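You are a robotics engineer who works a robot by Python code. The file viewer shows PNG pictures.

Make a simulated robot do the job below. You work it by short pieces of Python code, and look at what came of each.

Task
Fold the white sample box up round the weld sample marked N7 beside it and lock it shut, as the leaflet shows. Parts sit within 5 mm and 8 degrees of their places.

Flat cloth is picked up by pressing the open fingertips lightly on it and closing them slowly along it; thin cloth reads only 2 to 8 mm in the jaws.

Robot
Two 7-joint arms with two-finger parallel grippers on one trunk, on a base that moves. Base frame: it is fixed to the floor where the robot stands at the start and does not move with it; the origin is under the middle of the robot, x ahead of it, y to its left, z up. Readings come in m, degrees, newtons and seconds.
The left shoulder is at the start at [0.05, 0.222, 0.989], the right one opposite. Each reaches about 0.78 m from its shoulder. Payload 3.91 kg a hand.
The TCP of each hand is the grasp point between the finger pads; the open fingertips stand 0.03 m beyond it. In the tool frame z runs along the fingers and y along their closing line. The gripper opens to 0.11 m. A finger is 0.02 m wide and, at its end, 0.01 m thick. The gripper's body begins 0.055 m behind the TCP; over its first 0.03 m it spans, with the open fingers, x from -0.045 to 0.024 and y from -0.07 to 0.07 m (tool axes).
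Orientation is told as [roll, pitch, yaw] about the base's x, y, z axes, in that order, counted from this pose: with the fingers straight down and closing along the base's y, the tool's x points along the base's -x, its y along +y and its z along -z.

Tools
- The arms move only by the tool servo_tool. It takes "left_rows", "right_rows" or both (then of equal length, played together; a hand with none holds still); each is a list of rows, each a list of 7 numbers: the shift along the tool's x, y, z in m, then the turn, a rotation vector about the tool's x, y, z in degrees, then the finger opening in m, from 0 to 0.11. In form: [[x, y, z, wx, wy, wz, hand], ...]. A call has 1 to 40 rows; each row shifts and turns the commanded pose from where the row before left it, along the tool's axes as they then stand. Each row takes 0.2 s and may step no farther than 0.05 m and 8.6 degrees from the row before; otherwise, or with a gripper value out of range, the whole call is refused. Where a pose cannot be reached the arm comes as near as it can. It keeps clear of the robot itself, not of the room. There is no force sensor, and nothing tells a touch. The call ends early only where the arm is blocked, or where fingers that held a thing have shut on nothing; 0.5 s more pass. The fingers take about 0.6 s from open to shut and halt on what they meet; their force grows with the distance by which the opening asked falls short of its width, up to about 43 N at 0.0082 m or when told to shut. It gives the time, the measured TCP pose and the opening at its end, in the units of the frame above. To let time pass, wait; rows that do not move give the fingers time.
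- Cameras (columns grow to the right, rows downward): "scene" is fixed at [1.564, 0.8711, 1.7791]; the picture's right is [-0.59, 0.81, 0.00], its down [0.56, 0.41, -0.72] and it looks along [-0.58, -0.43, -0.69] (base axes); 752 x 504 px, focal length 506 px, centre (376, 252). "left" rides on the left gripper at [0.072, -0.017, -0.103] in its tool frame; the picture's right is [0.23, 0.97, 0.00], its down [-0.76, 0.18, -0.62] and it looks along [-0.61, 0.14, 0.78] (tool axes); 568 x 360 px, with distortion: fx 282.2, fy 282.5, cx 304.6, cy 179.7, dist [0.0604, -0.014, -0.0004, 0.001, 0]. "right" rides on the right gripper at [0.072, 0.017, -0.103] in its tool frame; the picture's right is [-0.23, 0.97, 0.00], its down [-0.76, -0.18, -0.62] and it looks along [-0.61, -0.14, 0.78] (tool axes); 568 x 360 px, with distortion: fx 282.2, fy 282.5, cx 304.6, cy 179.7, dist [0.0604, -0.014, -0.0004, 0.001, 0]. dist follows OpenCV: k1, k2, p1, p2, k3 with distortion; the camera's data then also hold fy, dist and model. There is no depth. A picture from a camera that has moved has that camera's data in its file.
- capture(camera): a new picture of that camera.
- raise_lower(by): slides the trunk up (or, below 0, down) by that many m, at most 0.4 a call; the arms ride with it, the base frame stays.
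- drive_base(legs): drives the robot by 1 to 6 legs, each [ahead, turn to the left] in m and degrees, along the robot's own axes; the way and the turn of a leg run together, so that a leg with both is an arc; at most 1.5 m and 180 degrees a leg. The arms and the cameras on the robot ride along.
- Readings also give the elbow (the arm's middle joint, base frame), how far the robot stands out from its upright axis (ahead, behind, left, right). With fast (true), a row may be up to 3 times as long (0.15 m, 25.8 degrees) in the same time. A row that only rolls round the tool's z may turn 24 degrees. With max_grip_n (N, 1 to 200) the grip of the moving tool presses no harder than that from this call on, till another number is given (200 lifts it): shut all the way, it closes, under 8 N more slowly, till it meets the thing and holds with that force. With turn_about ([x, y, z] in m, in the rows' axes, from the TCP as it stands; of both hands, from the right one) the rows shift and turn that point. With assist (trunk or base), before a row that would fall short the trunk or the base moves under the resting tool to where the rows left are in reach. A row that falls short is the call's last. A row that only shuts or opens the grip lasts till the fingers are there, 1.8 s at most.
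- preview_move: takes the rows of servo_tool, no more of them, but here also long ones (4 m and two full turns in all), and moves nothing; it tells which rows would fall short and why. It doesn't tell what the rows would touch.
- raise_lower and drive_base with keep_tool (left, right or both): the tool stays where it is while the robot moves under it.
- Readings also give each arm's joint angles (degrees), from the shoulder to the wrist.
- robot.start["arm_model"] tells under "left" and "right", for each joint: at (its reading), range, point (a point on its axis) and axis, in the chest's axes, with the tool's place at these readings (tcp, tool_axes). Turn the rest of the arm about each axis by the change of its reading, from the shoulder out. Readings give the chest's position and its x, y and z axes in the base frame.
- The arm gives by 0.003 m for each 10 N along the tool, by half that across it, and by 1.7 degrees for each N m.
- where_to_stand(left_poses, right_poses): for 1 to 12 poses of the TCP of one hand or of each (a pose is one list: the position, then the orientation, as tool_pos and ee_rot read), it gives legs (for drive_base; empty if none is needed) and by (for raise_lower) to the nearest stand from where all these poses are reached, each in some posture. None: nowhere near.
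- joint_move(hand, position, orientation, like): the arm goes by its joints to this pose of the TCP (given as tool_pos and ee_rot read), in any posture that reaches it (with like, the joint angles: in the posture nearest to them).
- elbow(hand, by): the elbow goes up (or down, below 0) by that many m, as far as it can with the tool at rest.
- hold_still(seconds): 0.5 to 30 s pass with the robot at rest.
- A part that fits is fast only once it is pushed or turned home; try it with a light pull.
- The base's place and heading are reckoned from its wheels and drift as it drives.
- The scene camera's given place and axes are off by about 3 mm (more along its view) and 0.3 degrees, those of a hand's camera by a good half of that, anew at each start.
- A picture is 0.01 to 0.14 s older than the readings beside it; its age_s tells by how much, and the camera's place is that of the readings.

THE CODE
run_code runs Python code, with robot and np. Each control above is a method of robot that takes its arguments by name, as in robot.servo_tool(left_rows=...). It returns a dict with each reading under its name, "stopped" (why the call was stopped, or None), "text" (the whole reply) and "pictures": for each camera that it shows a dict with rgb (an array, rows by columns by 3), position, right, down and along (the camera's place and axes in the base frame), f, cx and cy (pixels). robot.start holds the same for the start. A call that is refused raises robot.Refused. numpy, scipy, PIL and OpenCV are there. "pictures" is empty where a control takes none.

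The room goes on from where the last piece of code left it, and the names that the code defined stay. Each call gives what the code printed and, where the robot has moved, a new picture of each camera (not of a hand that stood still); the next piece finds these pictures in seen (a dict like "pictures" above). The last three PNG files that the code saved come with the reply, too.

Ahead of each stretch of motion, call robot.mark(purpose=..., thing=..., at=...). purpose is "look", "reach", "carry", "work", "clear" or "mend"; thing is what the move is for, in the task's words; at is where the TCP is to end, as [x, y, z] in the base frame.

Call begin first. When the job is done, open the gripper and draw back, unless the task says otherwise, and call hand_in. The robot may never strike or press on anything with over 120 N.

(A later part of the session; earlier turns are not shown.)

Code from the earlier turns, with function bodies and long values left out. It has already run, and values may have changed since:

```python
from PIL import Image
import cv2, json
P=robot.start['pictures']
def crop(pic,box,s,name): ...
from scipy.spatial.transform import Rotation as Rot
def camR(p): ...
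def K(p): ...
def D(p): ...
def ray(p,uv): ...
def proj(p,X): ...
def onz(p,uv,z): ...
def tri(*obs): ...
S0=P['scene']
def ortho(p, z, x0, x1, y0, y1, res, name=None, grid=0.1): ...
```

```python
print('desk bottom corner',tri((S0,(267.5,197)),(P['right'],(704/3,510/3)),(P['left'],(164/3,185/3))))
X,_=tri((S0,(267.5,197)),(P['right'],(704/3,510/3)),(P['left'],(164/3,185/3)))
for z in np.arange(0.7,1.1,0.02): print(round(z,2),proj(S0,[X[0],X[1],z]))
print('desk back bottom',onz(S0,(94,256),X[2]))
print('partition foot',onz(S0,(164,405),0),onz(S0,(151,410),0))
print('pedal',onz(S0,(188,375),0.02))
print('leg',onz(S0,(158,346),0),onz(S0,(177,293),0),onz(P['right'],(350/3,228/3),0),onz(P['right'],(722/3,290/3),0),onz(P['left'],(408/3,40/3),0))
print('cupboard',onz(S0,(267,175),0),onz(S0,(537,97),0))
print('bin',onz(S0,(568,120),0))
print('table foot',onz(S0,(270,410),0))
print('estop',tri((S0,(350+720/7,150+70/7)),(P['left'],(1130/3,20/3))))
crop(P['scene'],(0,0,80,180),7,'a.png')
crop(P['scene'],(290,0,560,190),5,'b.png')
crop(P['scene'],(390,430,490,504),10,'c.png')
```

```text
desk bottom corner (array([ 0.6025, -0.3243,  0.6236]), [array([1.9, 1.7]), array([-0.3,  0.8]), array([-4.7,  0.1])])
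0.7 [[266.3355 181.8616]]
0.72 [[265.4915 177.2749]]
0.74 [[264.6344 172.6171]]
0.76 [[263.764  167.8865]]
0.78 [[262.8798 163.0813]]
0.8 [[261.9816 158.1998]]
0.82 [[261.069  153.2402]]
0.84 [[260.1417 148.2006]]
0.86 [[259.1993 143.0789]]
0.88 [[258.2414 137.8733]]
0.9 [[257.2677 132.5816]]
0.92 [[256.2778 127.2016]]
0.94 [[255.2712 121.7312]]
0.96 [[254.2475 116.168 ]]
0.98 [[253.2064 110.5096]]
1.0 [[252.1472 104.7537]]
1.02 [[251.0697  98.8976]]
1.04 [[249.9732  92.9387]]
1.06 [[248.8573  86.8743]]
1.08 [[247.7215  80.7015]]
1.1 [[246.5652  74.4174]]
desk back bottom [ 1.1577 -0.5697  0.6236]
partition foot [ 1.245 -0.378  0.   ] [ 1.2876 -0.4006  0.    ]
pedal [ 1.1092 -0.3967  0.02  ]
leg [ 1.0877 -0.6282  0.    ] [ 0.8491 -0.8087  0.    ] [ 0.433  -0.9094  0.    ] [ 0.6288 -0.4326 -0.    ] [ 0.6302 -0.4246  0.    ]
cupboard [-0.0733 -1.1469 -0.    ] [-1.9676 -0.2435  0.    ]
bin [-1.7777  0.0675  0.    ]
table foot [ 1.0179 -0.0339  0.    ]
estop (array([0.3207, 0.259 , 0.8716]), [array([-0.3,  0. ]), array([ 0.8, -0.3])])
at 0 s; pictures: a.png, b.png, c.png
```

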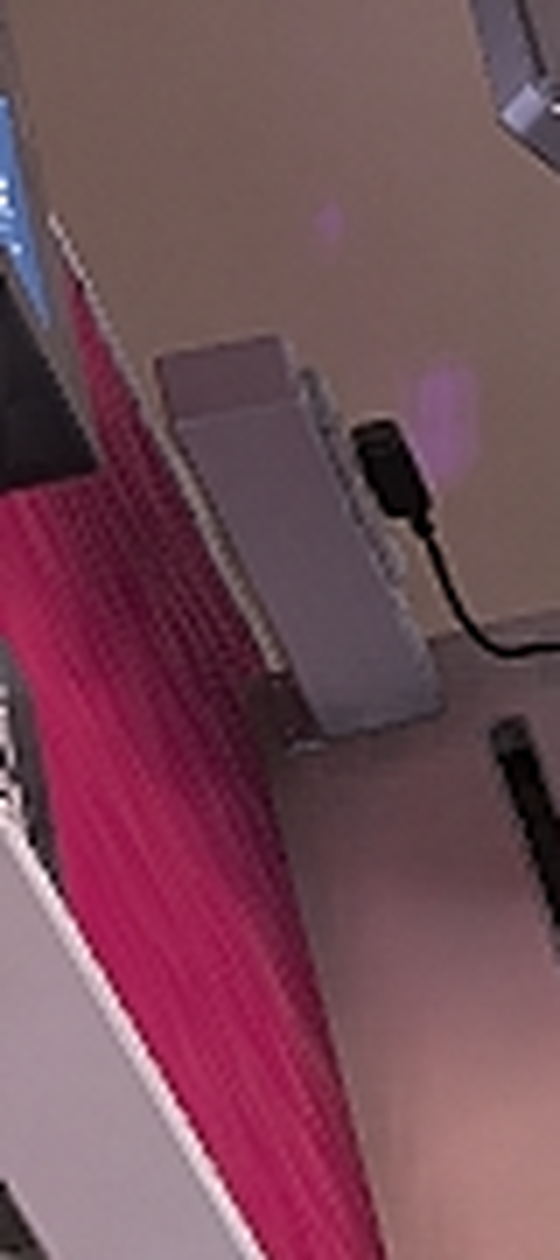

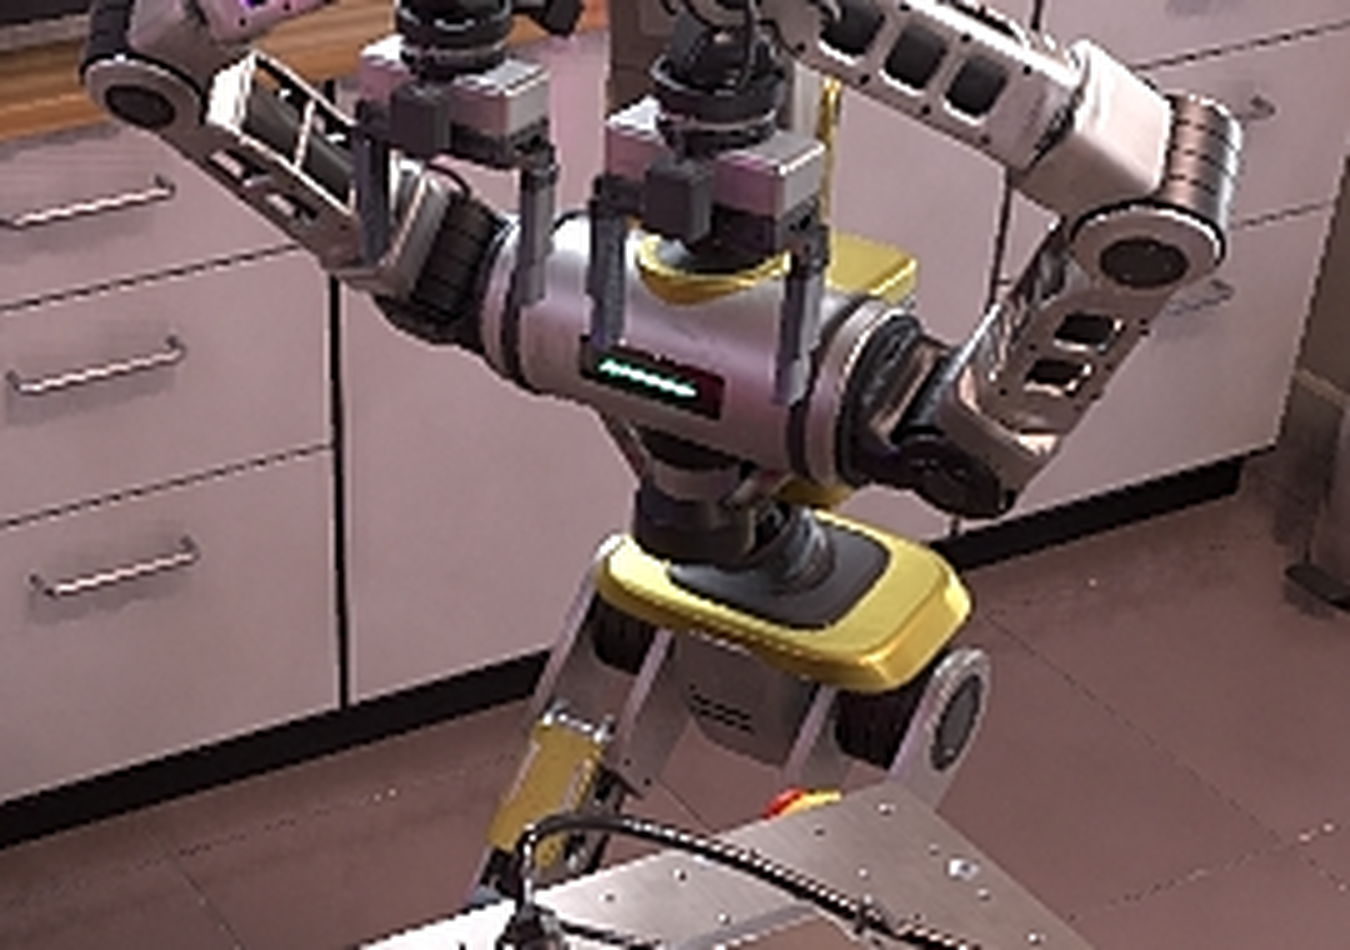

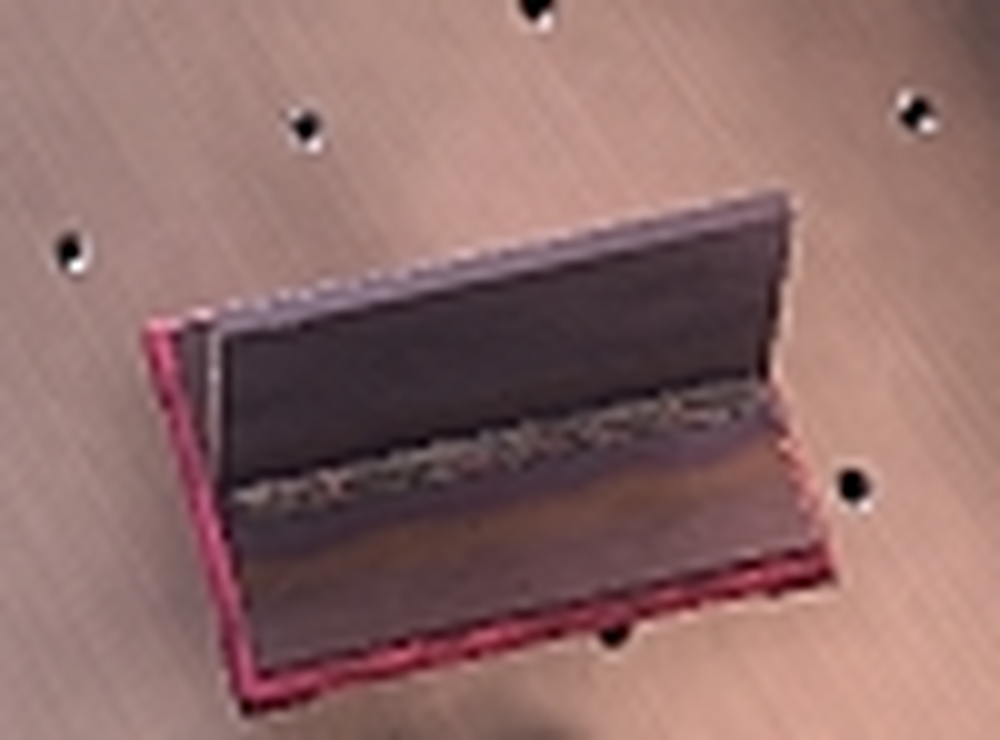

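```python
def W(th):
    c,s=np.cos(np.radians(th)),np.sin(np.radians(th)); return np.array([[c,-s,0],[s,c,0],[0,0,1.]])
RW=W(-25.0)
def b(p): return RW@np.array(p,float)
def w(p): return RW.T@np.array(p,float)
def plane(p,O,ex,ey,x0,x1,y0,y1,res,name=None,grid=0.02):
    # picture: right=ex, up=ey ; O,ex,ey in W frame
    xs=np.arange(x0,x1,res); ys=np.arange(y1,y0,-res)
    X,Y=np.meshgrid(xs,ys)
    Pw=np.array(O,float)+X.reshape(-1,1)*np.array(ex,float)+Y.reshape(-1,1)*np.array(ey,float)
    uv=proj(p,Pw@RW.T)-0.5
    im=cv2.remap(p['rgb'],uv[:,0].reshape(X.shape).astype('f4'),uv[:,1].reshape(X.shape).astype('f4'),cv2.INTER_CUBIC)
    if grid:
        for gx in np.arange(np.ceil(x0/grid)*grid,x1,grid):
            c=int(round((gx-x0)/res)); im[::5,c:c+1]=(0,200,0); cv2.putText(im,f'{gx:.2f}',(c+2,12),0,0.42,(0,200,0),1)
        for gy in np.arange(np.ceil(y0/grid)*grid,y1,grid):
            r=int(round((y1-gy)/res)); im[r:r+1,::5]=(0,200,0); cv2.putText(im,f'{gy:.2f}',(2,r-2),0,0.42,(0,200,0),1)
    if name: Image.fromarray(im).save(name)
    return im
def top(p,z,u0,u1,v0,v1,res,name=None,grid=0.02): return plane(p,(0,0,z),(1,0,0),(0,1,0),u0,u1,v0,v1,res,name,grid)
ims=[robot.capture(camera='scene') for i in range(6)]
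print(ims[-1]['text'])
S1=dict(ims[0]['pictures']['scene']); S1['rgb']=np.mean([i['pictures']['scene']['rgb'] for i in ims],0).astype('u1')
top(S1,0.892,0.64,1.04,0.34,0.66,0.0003,'a.png');
top(S1,0.892,0.0,1.4,0.2,1.4,0.0011,'b.png',0.1);
print(robot.where_to_stand(left_poses=[[1.055,0.41,0.95,0,0,0]])['text'])
print(robot.where_to_stand(left_poses=[[0.91,0.18,0.95,0,0,0]],right_poses=[[0.88,0.08,0.95,0,0,0]])['text'])
print(robot.where_to_stand(left_poses=[[0.91,0.13,0.95,0,-30,0]])['text'])
```

```text
taken
legs: None
by: None
legs: [[0.0, -18.4], [0.4743, 0.0], [0.0, 48.4]]
by: 0.1
legs: [[0.0, -14.0], [0.3092, 0.0], [0.0, 14.0]]
by: 0.1
at 0 s; pictures: scene, a.png, b.png
```

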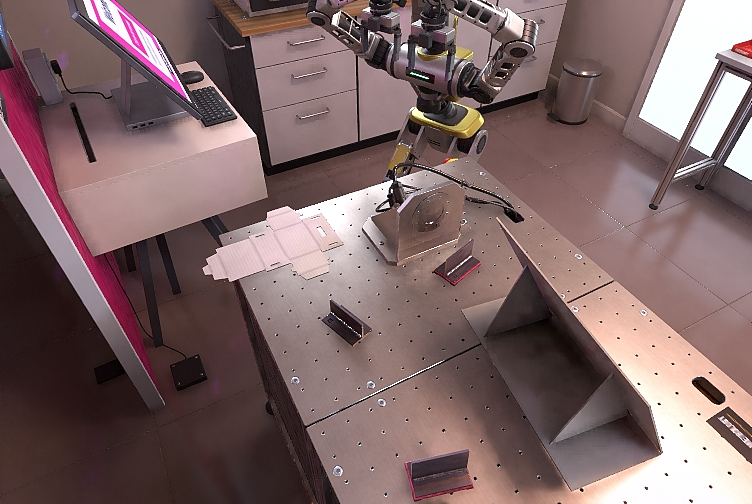

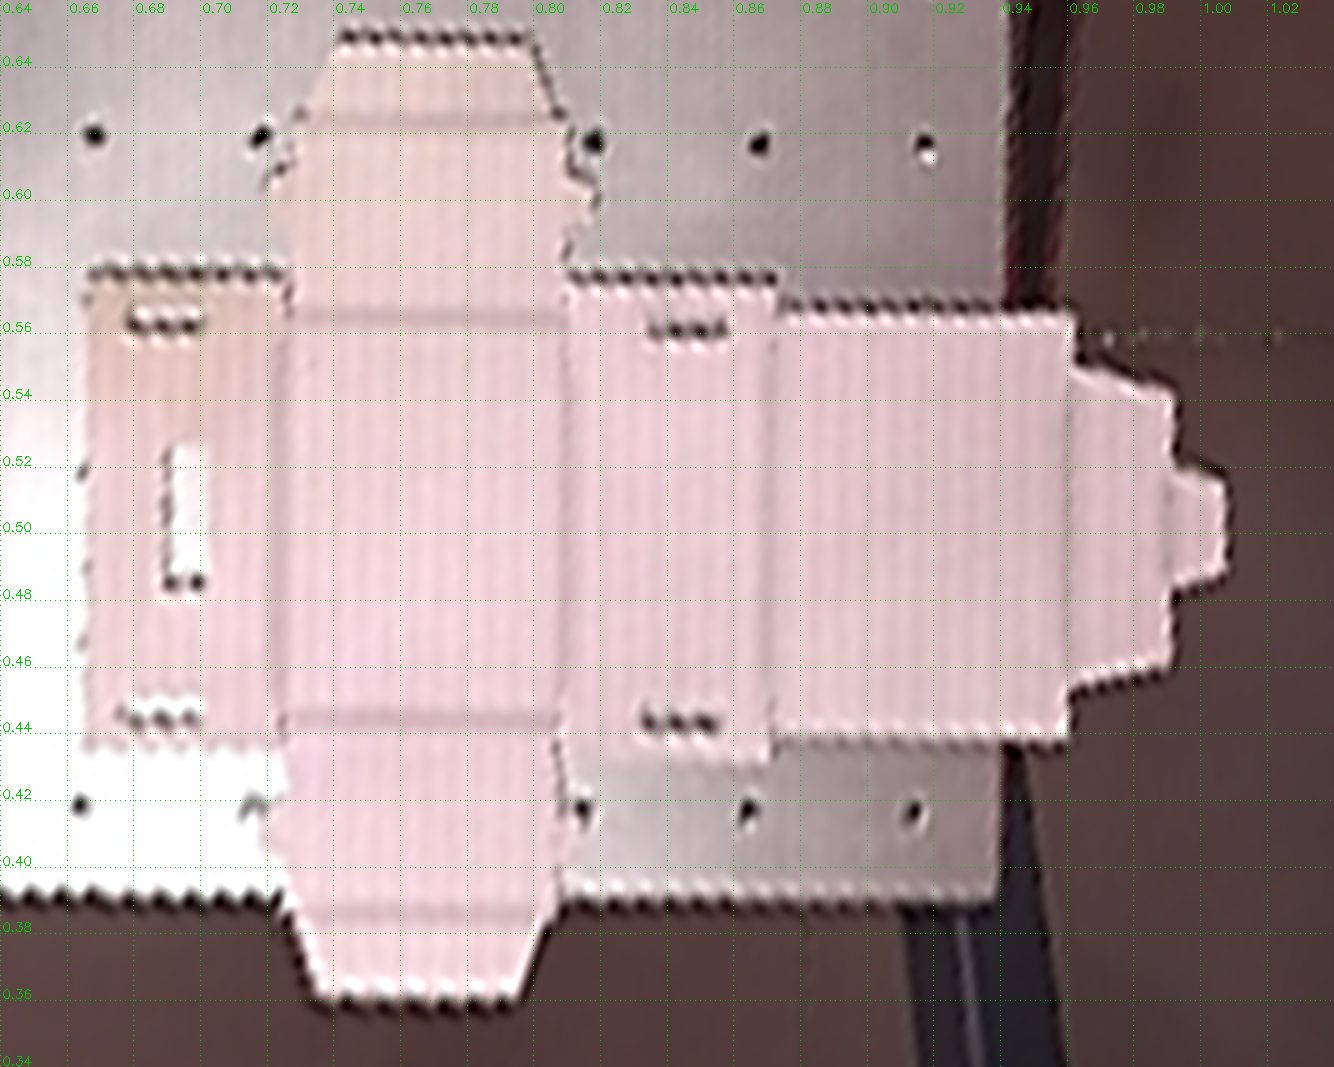

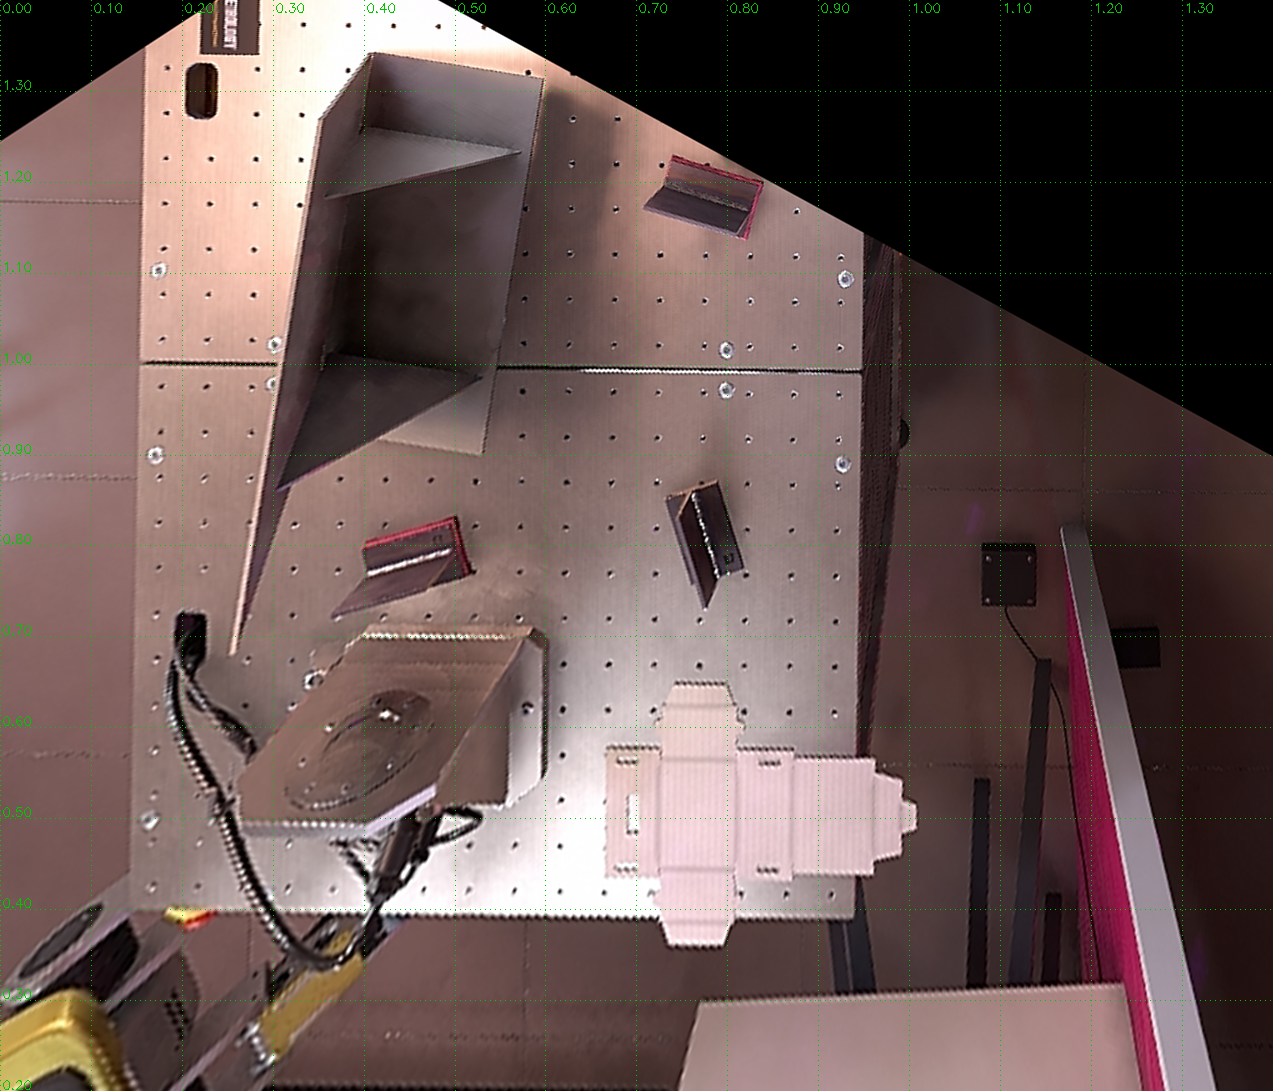

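```python
from scipy.optimize import least_squares
R0=np.diag([-1.,1,-1])
def rpy2R(r): return Rot.from_euler('xyz',r,degrees=True).as_matrix()@R0
def R2rpy(R): return Rot.from_matrix(R@R0.T).as_euler('xyz',degrees=True)
def unit(v): v=np.array(v,float); return v/np.linalg.norm(v)
def Rzy(z,y):
    z=unit(z); y=np.array(y,float); y=unit(y-z*(y@z)); return np.c_[np.cross(y,z),y,z]
def dirv(az,el): az,el=np.radians([az,el]); return np.array([np.cos(az)*np.cos(el),np.sin(az)*np.cos(el),-np.sin(el)])
def Rw(az,el,roll=0):
    # fingers point to azimuth az (from u), el below level; roll 0: camera beneath/behind, closing line level
    y=np.array([-np.sin(np.radians(az)),np.cos(np.radians(az)),0])
    return Rzy(dirv(az,el),y)@Rot.from_euler('z',roll,degrees=True).as_matrix()
def pose6(p,R): return [float(x) for x in list(b(p))+list(R2rpy(RW@R))]
def standof(r):
    if r['legs'] is None: return None
    x=np.zeros(2);h=0
    for a,t in r['legs']:
        x+=a*np.array([np.cos(np.radians(h)),np.sin(np.radians(h))]);h+=t
    return np.round(x,3),round(h,1),'W',np.round(w([x[0],x[1],0])[:2],3),round(h+25,1),r['by']
for el in (20,35,50,65,80):
    for az in (108,70):
        r=robot.where_to_stand(left_poses=[pose6((0.785,0.79,0.94),Rw(az,el))]); print(el,az,standof(r))
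for p in [(1.1,0.3,1.0),(1.2,0.3,1.0),(1.3,0.35,1.0),(1.0,0.7,1),(1.1,0.7,1),(1.0,0.85,1),(0.7,0.9,1),(0.7,1.0,1),(0.6,1.05,1.1),(0.5,1.1,1.1)]:
    az=np.degrees(np.arctan2(p[1]-0.3,p[0]-0.45))
    print(p,standof(robot.where_to_stand(left_poses=[pose6(p,Rw(az,0))])))
```

```text
20 108 (array([ 0.45, -0.15]), -30.0, 'W', array([0.471, 0.055]), -5.0, 0.0)
20 70 (array([ 0.45, -0.15]), 0.0, 'W', array([0.471, 0.055]), 25.0, -0.1)
35 108 (array([ 0.45, -0.15]), -30.0, 'W', array([0.471, 0.055]), -5.0, 0.0)
35 70 (array([ 0.45, -0.15]), -15.0, 'W', array([0.471, 0.055]), 10.0, 0.0)
50 108 (array([ 0.45, -0.15]), -30.0, 'W', array([0.471, 0.055]), -5.0, 0.1)
50 70 (array([ 0.45, -0.15]), -15.0, 'W', array([0.471, 0.055]), 10.0, 0.1)
65 108 (array([ 0.45, -0.15]), -30.0, 'W', array([0.471, 0.055]), -5.0, 0.1)
65 70 (array([ 0.45, -0.15]), -30.0, 'W', array([0.471, 0.055]), -5.0, 0.1)
80 108 (array([ 0.45, -0.15]), -30.0, 'W', array([0.471, 0.055]), -5.0, 0.1)
80 70 (array([ 0.45, -0.15]), -30.0, 'W', array([0.471, 0.055]), -5.0, 0.1)
code8:26: UserWarning: Gimbal lock detected. Setting third angle to zero since it is not possible to uniquely determine all angles.
  print(p,standof(robot.where_to_stand(left_poses=[pose6(p,Rw(az,0))])))
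(1.1, 0.3, 1.0) (array([ 0.45, -0.15]), -15.0, 'W', array([0.471, 0.055]), 10.0, 0.0)
(1.2, 0.3, 1.0) (array([ 0.45, -0.15]), -30.0, 'W', array([0.471, 0.055]), -5.0, 0.0)
(1.3, 0.35, 1.0) (array([ 0.45, -0.15]), -60.0, 'W', array([0.471, 0.055]), -35.0, 0.0)
(1.0, 0.7, 1) (array([ 0.45, -0.15]), -15.0, 'W', array([0.471, 0.055]), 10.0, 0.0)
(1.1, 0.7, 1) (array([ 0.45, -0.15]), -60.0, 'W', array([0.471, 0.055]), -35.0, 0.0)
(1.0, 0.85, 1) (array([ 0.45, -0.15]), -30.0, 'W', array([0.471, 0.055]), -5.0, 0.0)
(0.7, 0.9, 1) (array([ 0.45, -0.15]), -15.0, 'W', array([0.471, 0.055]), 10.0, 0.0)
(0.7, 1.0, 1) None
(0.6, 1.05, 1.1) (array([0.15, 0.75]), -90.0, 'W', array([-0.181,  0.743]), -65.0, 0.1)
(0.5, 1.1, 1.1) (array([0.15, 0.75]), -90.0, 'W', array([-0.181,  0.743]), -65.0, 0.1)
at 0 s; pictures: scene
```

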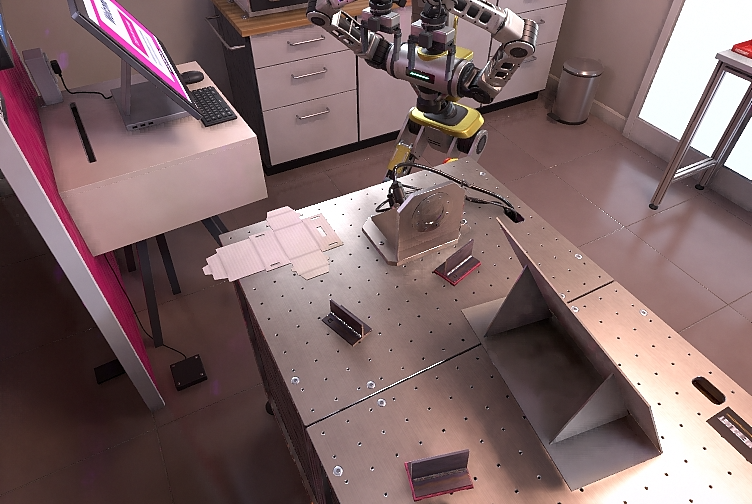

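```python
import warnings; warnings.filterwarnings('ignore')
def mirror(p):
    q=dict(p); M=np.array([1,-1,1.])
    for k in ('position','right','down','along'): q[k]=np.array(p[k])*M
    return q
def px(x,y): return (290+x/5,y/5)
print('pelvis front corner',tri((S0,px(880,680)),(mirror(S0),px(603,595))))
print('hip motor',tri((S0,px(870,735)),(mirror(S0),px(620,640))))
print('inner plate top',tri((S0,px(830,690)),(mirror(S0),px(665,635))))
for nm,uv in [('hipdisc',px(963,710)),('knee top',px(580,720)),('shin',px(520,860)),('low',px(485,885))]:
    o,d=ray(S0,uv)
    print(nm,[np.round(o+d*(y-o[1])/d[1],3) for y in ((0.16,0.18,0.2,0.22) if nm=='hipdisc' else (-0.13,-0.15,-0.17,-0.2))])
def vert(p,uvfoot,uvtop,z0):
    F=onz(p,uvfoot,z0); o,d=ray(p,uvtop); t=((F-o)[:2]@d[:2])/(d[:2]@d[:2]); return w(F),w(o+t*d)
print('fixture',vert(S0,(350+335/7,150+808/7),(350+338/7,150+435/7),0.89))
def onv(p,uv,v):
    o,d=ray(p,uv);o=w(o);d=w(d);return o+d*(v-o[1])/d[1]
def onu(p,uv,u):
    o,d=ray(p,uv);o=w(o);d=w(d);return o+d*(u-o[0])/d[0]
print('fixture top',onv(S0,(350+447/7,150+325/7),0.71))
for u in (0.48,0.5,0.52,0.54,0.56): print('cable top',onu(S0,(350+330/7,150+110/7),u),onu(S0,(350+185/7,150+420/7),u+0.04))
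print('desk corner',w(onz(S0,(256,136),0.89)),w(onz(S0,(60,193),0.89)))
for v in (-0.05,-0.1,-0.15): print('monitor',onv(S0,(200,118),v),onv(S0,(73,15),v))
crop(S1,(370,90,510,200),9,'a.png')
```

```text
pelvis front corner (array([-0.0354,  0.127 ,  0.7335]), [array([-0.5,  1.2]), array([ 0.4, -1.2])])
hip motor (array([-0.0506,  0.1196,  0.6805]), [array([ 0.1, -0.3]), array([-0.1,  0.3])])
inner plate top (array([-0.0537,  0.0773,  0.7015]), [array([-0.2,  0.4]), array([ 0.1, -0.4])])
hipdisc [array([-0.132,  0.16 ,  0.677]), array([-0.084,  0.18 ,  0.708]), array([-0.036,  0.2  ,  0.739]), array([0.012, 0.22 , 0.77 ])]
knee top [array([-0.011, -0.13 ,  0.621]), array([-0.043, -0.15 ,  0.597]), array([-0.074, -0.17 ,  0.574]), array([-0.121, -0.2  ,  0.54 ])]
shin [array([ 0.073, -0.13 ,  0.525]), array([ 0.044, -0.15 ,  0.5  ]), array([ 0.014, -0.17 ,  0.475]), array([-0.031, -0.2  ,  0.438])]
low [array([ 0.125, -0.13 ,  0.529]), array([ 0.096, -0.15 ,  0.504]), array([ 0.068, -0.17 ,  0.479]), array([ 0.024, -0.2  ,  0.442])]
fixture (array([0.5822, 0.7081, 0.89  ]), array([0.5857, 0.7059, 1.0592]))
fixture top [0.5494 0.71   1.0926]
cable top [0.48   0.5218 1.0382] [0.52   0.4846 0.8813]
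cable top [0.5    0.5544 1.0642] [0.54   0.5211 0.9153]
cable top [0.52   0.5871 1.0903] [0.56   0.5576 0.9492]
cable top [0.54   0.6197 1.1163] [0.58   0.5941 0.9831]
cable top [0.56   0.6523 1.1423] [0.6    0.6306 1.017 ]
desk corner [ 0.6899 -0.0378  0.89  ] [ 1.2873 -0.0108  0.89  ]
monitor [ 0.8483 -0.05    0.9925] [ 1.0789 -0.05    1.3345]
monitor [ 0.8416 -0.1     0.9663] [ 1.0799 -0.1     1.3197]
monitor [ 0.8349 -0.15    0.94  ] [ 1.0809 -0.15    1.3049]
at 0 s; pictures: a.png
```

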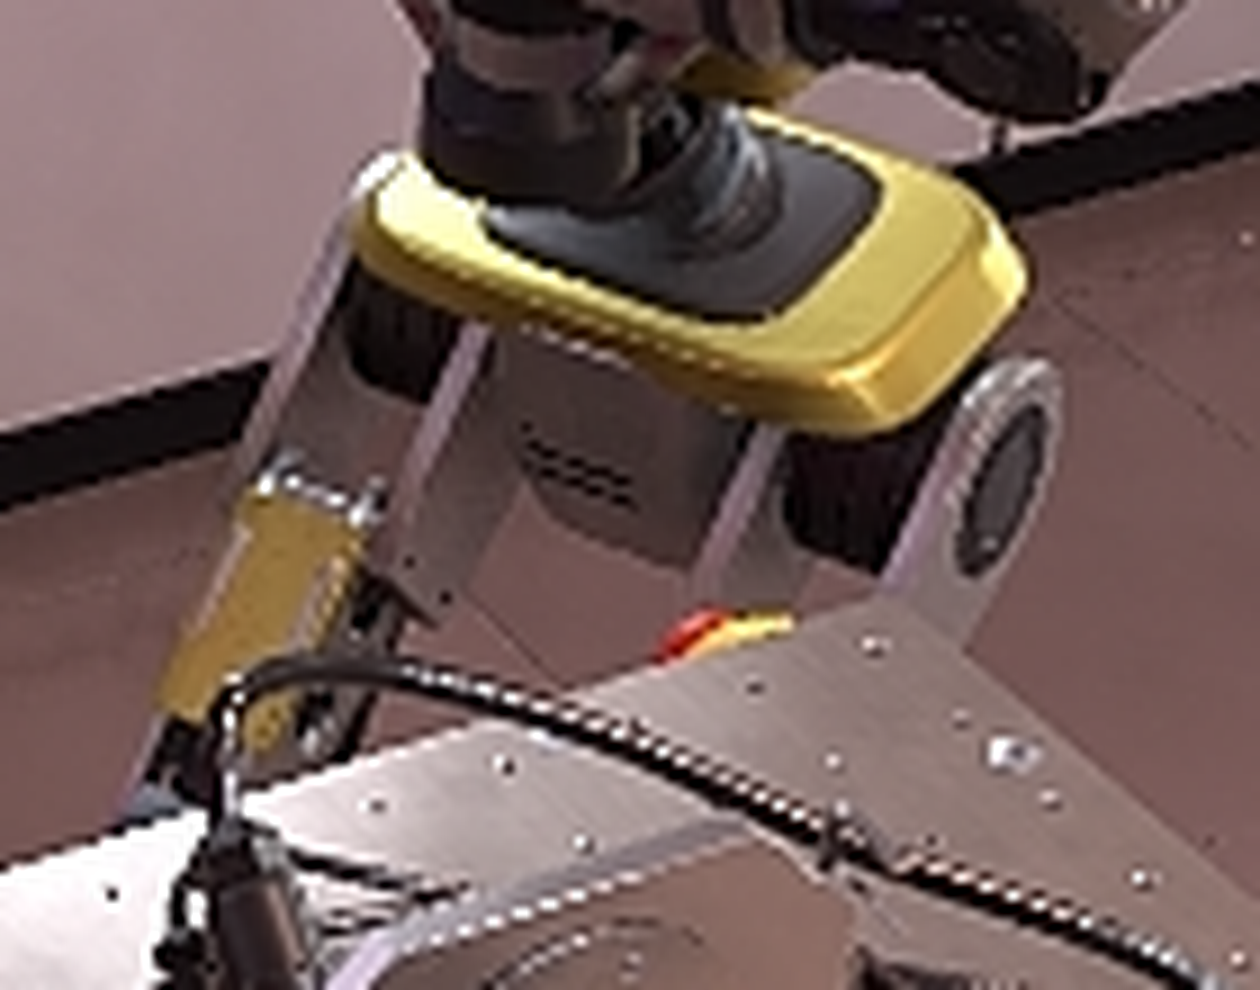

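```python
from scipy.spatial.transform import Slerp
from scipy.interpolate import PchipInterpolator
AM=robot.start['arm_model']
def fk(h,q):
    m=AM[h]; T=np.eye(3); t=np.zeros(3); pts=[]
    for i in range(7):
        p=np.array(m['point'][i]); pts.append(T@p+t)
        Ri=Rot.from_rotvec(unit(m['axis'][i])*np.radians(q[i]-m['at'][i])).as_matrix()
        t=T@(p-Ri@p)+t; T=T@Ri
    return T@np.array(m['tcp'])+t, T@np.array(m['tool_axes']).T, np.array(pts)
ST=dict(robot.start); CMD={}
def meas(h): return w(ST[h+'_tool_pos']), RW.T@rpy2R(ST[h+'_ee_rot'])
def sync(h,g=None):
    p,R=meas(h); CMD[h]=[p,R,CMD[h][2] if h in CMD and g is None else (0.11 if g is None else g)]
sync('left');sync('right')
def azel(R):
    z=R[:,2]; az=np.degrees(np.arctan2(z[1],z[0])); el=np.degrees(np.arcsin(-z[2]))
    ro=np.degrees(Rot.from_matrix(Rw(az,el).T@R).as_rotvec()[2]); return np.round([az,el,ro],1)
def upd(r,show=True):
    for k,v in r.items():
        if k!='pictures': ST[k]=v
    if show:
        print('t',r.get('time_s'),'stopped:',r.get('stopped'),'chest z',ST['chest position'][2])
        for h in ('left','right'):
            p,R=meas(h)
            print(h,'W',p,azel(R),'g',ST[h+'_gripper_width'],'err mm',np.round((p-CMD[h][0])*1e3,1),'deg',np.round(np.degrees(Rot.from_matrix(R@CMD[h][1].T).as_rotvec()),1),'q',np.round(ST[h+'_joint angles']),'elb',np.round(w(ST[h+'_elbow']),2))
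    return r
def path(h,wps,v=0.035,wv=7.0,n=None,start=None,smooth=True,ease=True):
    # wps: (p,R,g) with None = keep. Gives a list of poses, eased at the ends.
    cur=list(start or CMD[h]); L=[cur]
    for wp in wps:
        wp=list(wp)+[None]*(3-len(wp)); cur=[cur[i] if wp[i] is None else wp[i] for i in range(3)]; cur[0]=np.array(cur[0],float); L.append(cur)
    d=[max(np.linalg.norm(B[0]-A[0])/v,np.degrees(Rot.from_matrix(A[1].T@B[1]).magnitude())/wv,abs(B[2]-A[2])/0.04,1e-3) for A,B in zip(L,L[1:])]
    s=np.r_[0,np.cumsum(d)]; Ps=np.array([x[0] for x in L]); sl=Slerp(s,Rot.from_matrix(np.array([x[1] for x in L])))
    f=PchipInterpolator(s,Ps) if smooth and len(L)>2 else (lambda t: np.array([np.interp(t,s,Ps[:,i]) for i in range(3)]))
    N=n or max(1,int(np.ceil(s[-1]+(1 if ease and s[-1]>1 else 0))))
    while True:
        wt=np.ones(N)
        if ease and N>=3: wt[0]=0.55; wt[-1]=0.45
        ts=np.minimum(np.cumsum(wt)/wt.sum()*s[-1],s[-1])
        out=[[np.array(f(t)),sl(t).as_matrix(),float(np.interp(t,s,[x[2] for x in L]))] for t in ts]
        rr=np.array(rows(L[0],out))
        if np.linalg.norm(rr[:,:3],axis=1).max()<0.0495 and np.linalg.norm(rr[:,3:6],axis=1).max()<8.5: return out
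        N+=1
def rows(st,poses):
    out=[];p,R=st[0],st[1]
    for q,Q,g in poses:
        out.append([float(x) for x in list(R.T@(q-p))+list(np.degrees(Rot.from_matrix(R.T@Q).as_rotvec()))+[min(0.11,max(0,g))]]); p,R=q,Q
    return out
def both(lw,rw,**k):
    a=path('left',lw,**k); c=path('right',rw,**k); n=max(len(a),len(c))
    return dict(left=path('left',lw,n=n,**k),right=path('right',rw,n=n,**k))
def play(left=None,right=None,preview=False,show=True,**kw):
    T={h:list(x) for h,x in (('left',left),('right',right)) if x}
    n=max(len(x) for x in T.values())
    for h in T: T[h]+= [T[h][-1]]*(n-len(T[h]))
    if preview:
        idx=list(range(n)) if n<=40 else [int(round(i)) for i in np.linspace(0,n-1,40)]
        r=robot.preview_move(**{h+'_rows':rows(CMD[h],[T[h][i] for i in idx]) for h in T}); print(n,'rows:',r['text']); return r
    for i in range(0,n,40):
        r=robot.servo_tool(**{h+'_rows':rows(CMD[h],T[h][i:i+40]) for h in T},**kw)
        for h in T: CMD[h]=list(T[h][i:i+40][-1])
        upd(r,show and (i+40>=n or r['stopped']))
        if r['stopped']:
            print(r['text'])
            for h in T: sync(h)
            raise RuntimeError('stopped: '+str(r['stopped']))
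    return r
def mark(pu,th,p): robot.mark(purpose=pu,thing=th,at=[float(x) for x in b(p)])
T=both([(w([0.42,0.17,1.20]),Rw(25,38))],[(w([0.40,-0.12,1.17]),Rw(25,38))])
r=play(**T,preview=True); print(r.keys())
```

```text
9 rows: every row is in reach
dict_keys(['stopped', 'text', 'every row is in reach', 'pictures'])
at 0 s; pictures: scene
```

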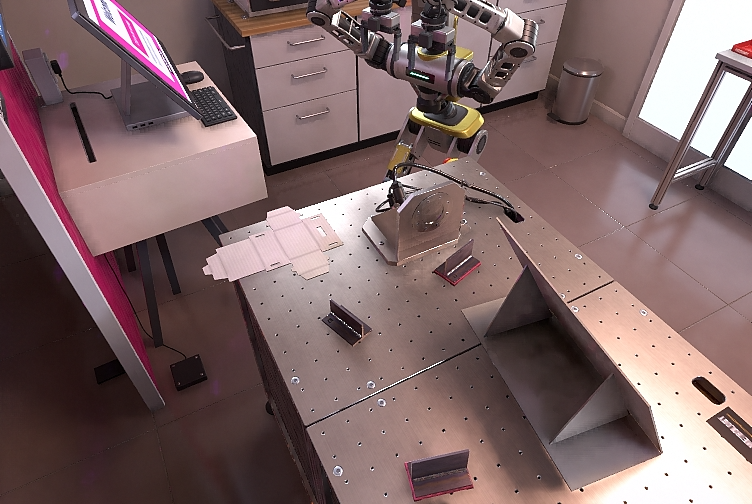

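```python
robot.mark(purpose='look',thing='leaflet',at=[0.44,0.20,1.25])
r=upd(robot.raise_lower(by=0.15),False); sync('left');sync('right')
T=both([(w([0.44,0.20,1.25]),Rw(45,38))],[(w([0.42,-0.12,1.23]),Rw(25,38))])
r=play(**T); print(r['text']); print(r['pictures'].keys())
def snap(c):
    return robot.capture(camera=c)['pictures'][c]
def big(p,name,s=2.5,rot=False):
    im=Image.fromarray(p['rgb']); im=im.resize((int(im.width*s),int(im.height*s)),Image.LANCZOS)
    (im.rotate(180) if rot else im).save(name)
L1=snap('left');R1=snap('right'); big(L1,'a.png',2,True); big(R1,'b.png',2,True)
```

```text
t 4.7 stopped: None chest z 1.1393
left W [0.3139 0.3676 1.2494] [44.7 38.  -0.5] g 0.1099 err mm [-0.3  0.4 -0.6] deg [-0.3 -0.3  0. ] q [ 150.   42. -111.  116.   86.  -89.   86.] elb [-0.01  0.45  1.34]
right W [0.4308 0.0693 1.2307] [25.  38.1 -0.2] g 0.11 err mm [-0.6  0.6  0.7] deg [-0.2  0.   0.1] q [135.  40. -92. 121. -98.  87. -99.] elb [ 0.37 -0.27  1.31]
time_s: 4.7
left_tool_pos: [0.4399, 0.2005, 1.2494]
left_ee_rot: [-0.6, -52.0, 20.5]
left_gripper_width: 0.1099
left_joint angles: [150.1, 42.1, -110.8, 115.9, 85.9, -88.8, 86.0]
left_elbow: [0.1746, 0.4096, 1.3373]
right_tool_pos: [0.4197, -0.1192, 1.2307]
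right_ee_rot: [-0.2, -51.9, 0.3]
right_gripper_width: 0.11
right_joint angles: [135.3, 40.5, -91.9, 121.4, -97.5, 87.4, -99.0]
right_elbow: [0.2181, -0.4014, 1.3086]
left joints allow a turn about the tool's z of: [250.0, -80.0]
right joints allow a turn about the tool's z of: [270.0, -70.0]
trunk travel left (down, up): [-0.381, 0.101]
robot x, y, heading: [-0.0001, 0.0018, 0.0]
stands out: [0.489, 0.293, 0.475, 0.459]
chest position: [0.0, -0.0009, 1.1393]
chest axes: [[1.0, 0.0, 0.0001], [0.0, 1.0, -0.0001], [-0.0001, 0.0001, 1.0]]
dict_keys([])
at 5 s; pictures: scene, right, left, a.png, b.png
```

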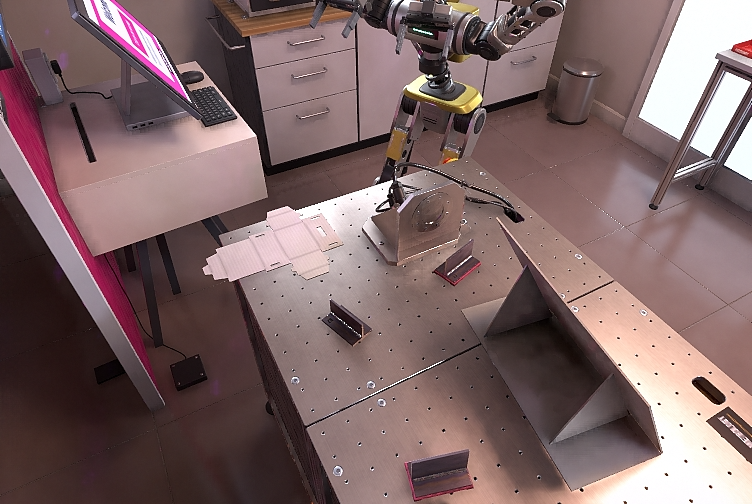

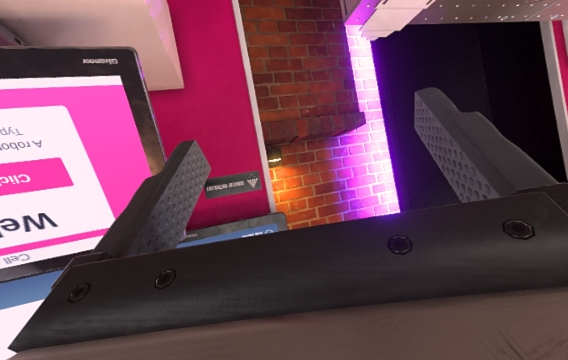

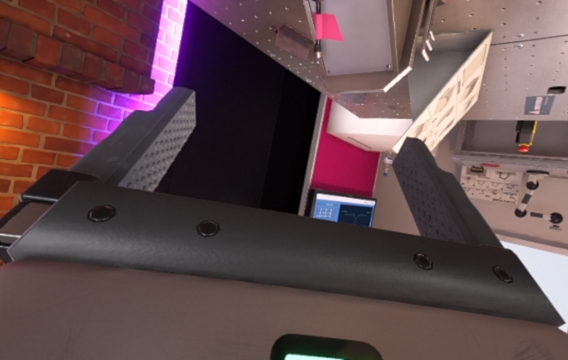

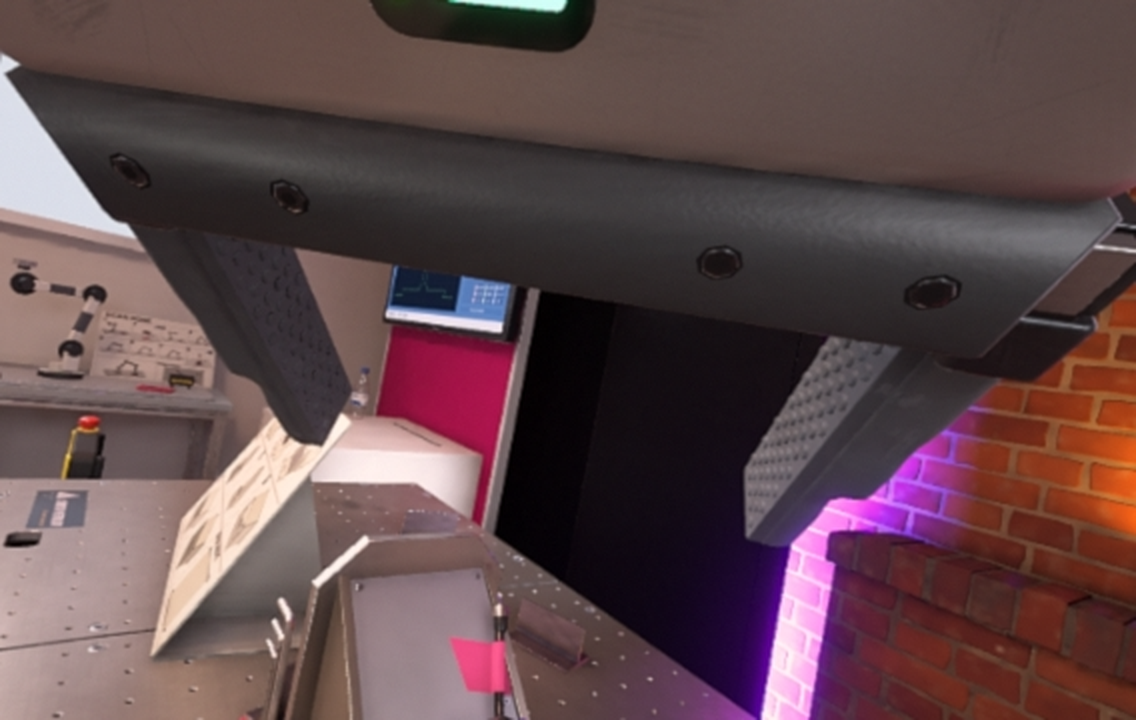

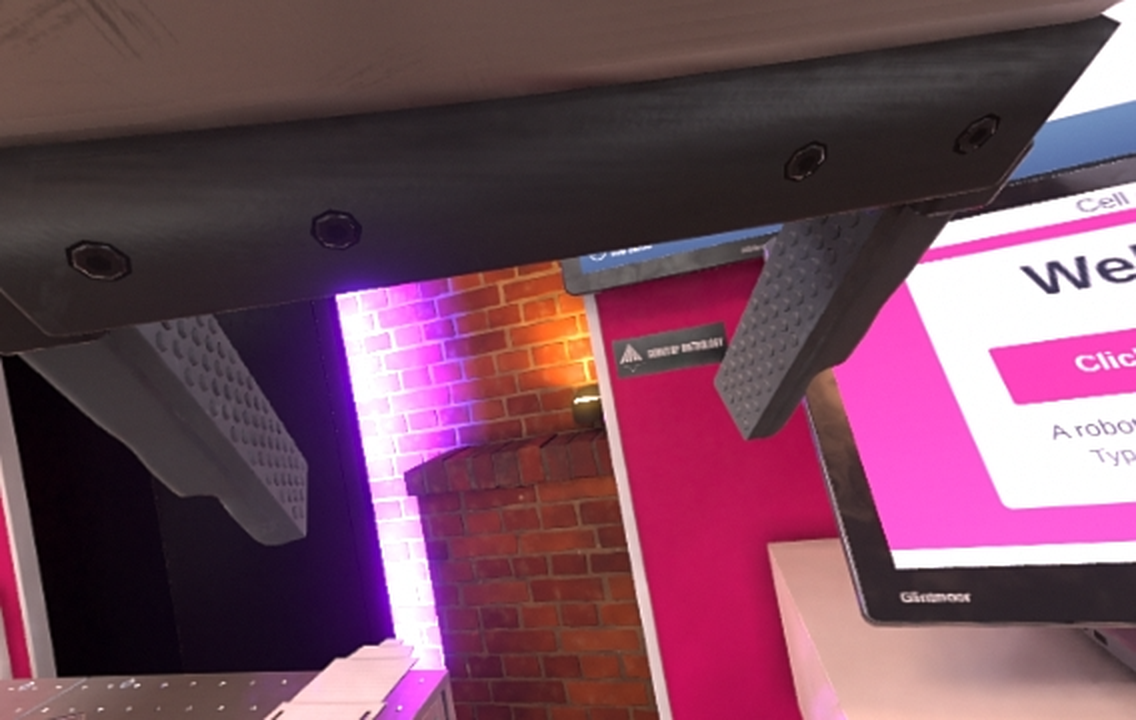

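```python
def rot(x,y,s=2): return (568-x/s,360-y/s)
A,e=tri((S0,(461.5,309.5)),(L1,rot(152,657)));print(w(A),e)
B,e=tri((S0,(497,217.5)),(L1,rot(349,416)));print(w(B),e)
C=onz(L1,rot(181,519),0.892);print(w(C),w(onz(S0,(662,452),0.892)))
A,B,C=w(A),w(B),w(onz(S0,(662,452),0.892))
LF=(C,unit(A-C),unit(B-A),np.linalg.norm(A-C),np.linalg.norm(B-A));print(LF,np.cross(LF[1],LF[2]))
def avg(c,n=6):
    ps=[snap(c) for i in range(n)]; q=dict(ps[-1]); q['rgb']=np.mean([p['rgb'] for p in ps],0).round().astype('u1'); return q
L1=avg('left')
plane(L1,LF[0],LF[1],LF[2],-0.02,LF[3]+0.02,-0.02,LF[4]+0.02,0.0005,'a.png',0);
R1=avg('right')
Image.fromarray(R1['rgb'][:60,330:460][::-1,::-1]).resize((1300,600),Image.LANCZOS).save('b.png')
```

```text
[0.415  0.8918 0.8638] [array([ 35.6, -12.1]), array([-43.7, -13.8])]
[0.482  0.9055 1.1505] [array([ 1.6, -0.6]), array([-1.2, -0.8])]
[0.3981 1.3279 0.892 ] [0.4058 1.3409 0.892 ]
(array([0.4058, 1.3409, 0.892 ]), array([ 0.0205, -0.9978, -0.0627]), array([0.2274, 0.0466, 0.9727]), np.float64(0.4501021989468146), np.float64(0.29473215364080046)) [-0.9676 -0.0342  0.2279]
at 5 s; pictures: a.png, b.png
```

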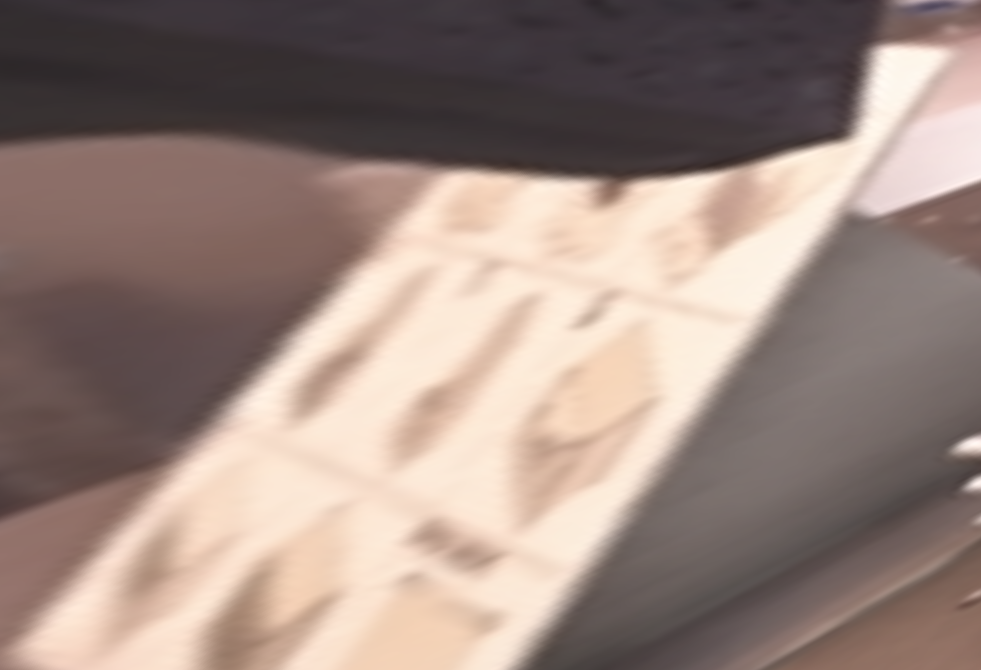

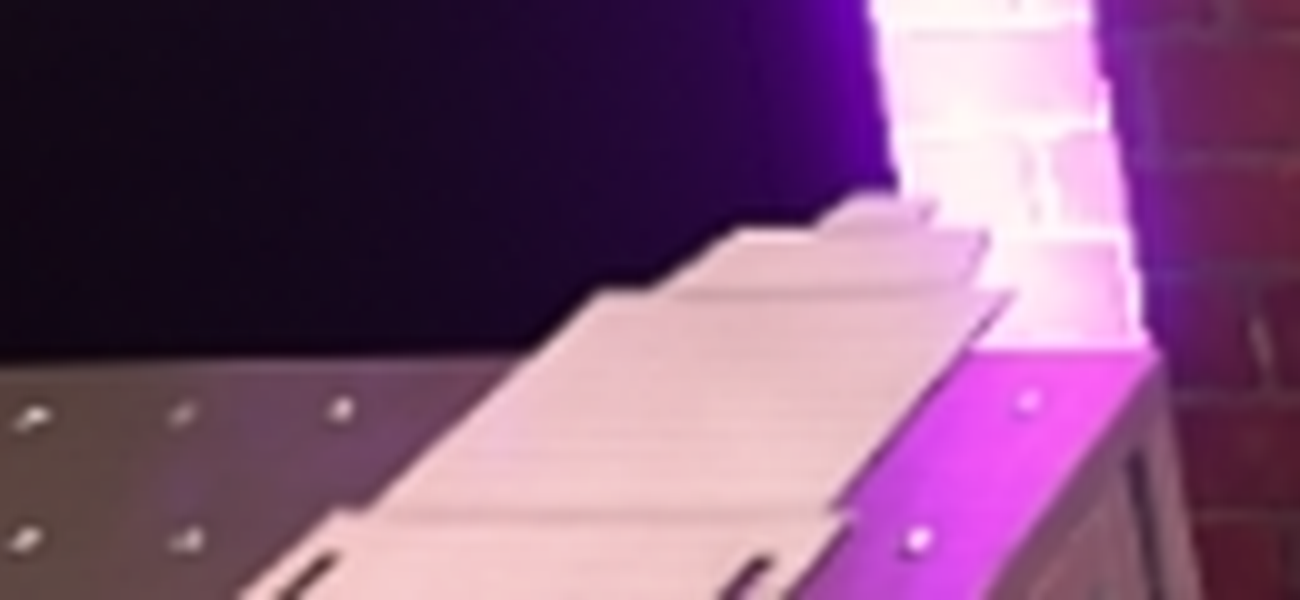

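```python
A=w(onz(L1,rot(152,657),0.892)); C=np.array([0.402,1.338,0.892]); print(A)
ex=unit(A-C); ey=unit((B-A)-ex*((B-A)@ex)); LF=(C,ex,ey,np.linalg.norm(A-C),(B-A)@ey); print(LF)
CT={}
for h in ('left','right'):
    Rt=rpy2R(robot.start[h+'_ee_rot']); CT[h]=(Rt.T@(P[h]['position']-np.array(robot.start[h+'_tool_pos'])),camR(P[h])@Rt); print(CT[h])
def vcam(h,p,R):
    q=dict(P[h]); q['position']=b(np.array(p)+R@CT[h][0]); M=CT[h][1]@(RW@R).T; q['right'],q['down'],q['along']=M; return q
cs=np.array([C,A,A+ey*LF[4],C+ey*LF[4]])
cam=np.array([0.11,0.875,1.22])
for az,el,ro in [(60,22,75),(60,25,75),(62,24,70),(62,22,80),(58,25,70),(60,27,65)]:
    R=Rw(az,el,ro); p=cam-R@CT['left'][0]
    print(az,el,ro,p,np.round(proj(vcam('left',p,R),cs@RW.T)).tolist(),np.linalg.norm(p-0.19*R[:,2]-w([0.05,0.222,1.139])))
```

```text
[0.336  0.9215 0.892 ]
(array([0.402, 1.338, 0.892]), array([-0.1566, -0.9877,  0.    ]), array([ 0.4877, -0.0773,  0.8696]), np.float64(0.4216900932047989), np.float64(0.29721839709346787))
(array([ 0.0734, -0.0165, -0.1048]), array([[ 0.2276,  0.9738,  0.0016],
       [-0.7608,  0.179 , -0.6238],
       [-0.6077,  0.1407,  0.7816]]))
(array([ 0.0714,  0.0158, -0.102 ]), array([[-0.2224,  0.9749,  0.0008],
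       [-0.7628, -0.1735, -0.6229],
       [-0.6072, -0.1391,  0.7823]]))
60 22 75 [0.2228 0.9372 1.2131] [[245.0, -77.0], [-85.0, -1.0], [193.0, 248.0], [337.0, 86.0]] 0.6089744353262923
60 25 75 [0.2226 0.9367 1.2074] [[264.0, -63.0], [-46.0, 7.0], [202.0, 252.0], [350.0, 94.0]] 0.6130652130151917
62 24 70 [0.2186 0.9444 1.2145] [[253.0, -61.0], [-99.0, -30.0], [167.0, 253.0], [329.0, 103.0]] 0.6175150415905026
62 22 80 [0.222  0.9378 1.2076] [[241.0, -55.0], [-61.0, 43.0], [209.0, 263.0], [341.0, 92.0]] 0.6068996583242461
58 25 70 [0.2231 0.9365 1.2125] [[271.0, -82.0], [-64.0, -37.0], [188.0, 237.0], [347.0, 89.0]] 0.6156505145531738
60 27 65 [0.2187 0.9442 1.2134] [[277.0, -62.0], [-74.0, -64.0], [161.0, 241.0], [337.0, 107.0]] 0.624514501138922
at 5 s; pictures: none, as the robot has not moved
```

```python
from scipy.optimize import minimize
visL=np.array([(0,0),(568,0),(568,250),(500,245),(415,132),(392,160),(420,235),(150,190),(197,130),(195,85),(130,108),(70,168),(0,190)],'f4')
gx,gy=np.meshgrid(np.linspace(0,1,7),np.linspace(0,1,5)); G=C+gx.reshape(-1,1)*ex*LF[3]+gy.reshape(-1,1)*ey*LF[4]
sh=w([0.05,0.222,1.139])
def cost(x,pr=False):
    p=x[:3];R=Rw(*x[3:]*100);c=vcam('left',p,R);uv=proj(c,G@RW.T)
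    d=np.array([cv2.pointPolygonTest(visL,(float(a),float(b_)),True) for a,b_ in uv])
    sx=np.linalg.norm(proj(c,(G+ex*0.001)@RW.T)-uv,axis=1);sy=np.linalg.norm(proj(c,(G+ey*0.001)@RW.T)-uv,axis=1)
    re=np.linalg.norm(p-0.19*R[:,2]-sh)
    if pr: print(p,x[3:]*100,d.min(),sx.min(),sx.mean(),sy.min(),sy.mean(),re,w(c['position']))
    return -np.log(sx).mean()-0.5*np.log(sy).mean()+0.01*(np.minimum(d-4,0)**2).sum()+3e3*max(0,re-0.565)**2+0.3*x[5]**2+3e3*max(0,1.08-p[2])**2
best=None
for ro in (0,30,60):
    r=minimize(cost,np.r_[0.05,0.8,1.16,.40,.5,ro/100],method='Nelder-Mead',options=dict(maxiter=3000,adaptive=True)); cost(r.x,True); print(r.fun)
    if best is None or r.fun<best.fun: best=r
```

```text
[0.0956 0.8596 1.0799] [29.2772 36.4745 -0.4283] 3.7854006290435795 0.22011073531423536 0.40688334255986947 0.3423867439586178 0.5240711930453259 0.5652711285513621 [-0.0076  0.7823  1.0833]
1.313864998945107
[0.0911 0.874  1.0798] [31.6283 28.8372 30.2188] 3.8909013271331787 0.2812017185416801 0.4466150940284619 0.3692552287987752 0.5750600080626175 0.5653632923335169 [-0.0285  0.8271  1.0675]
1.168067311813066
[0.0581 0.7884 1.2718] [34.3405 47.974  43.9681] 3.4319802677253253 0.281069221342178 0.37574458352399265 0.3833716805165196 0.4906188205532002 0.5651478912965386 [-0.0614  0.7542  1.3066]
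1.4199627332715266
at 5 s; pictures: none, as the robot has not moved
```

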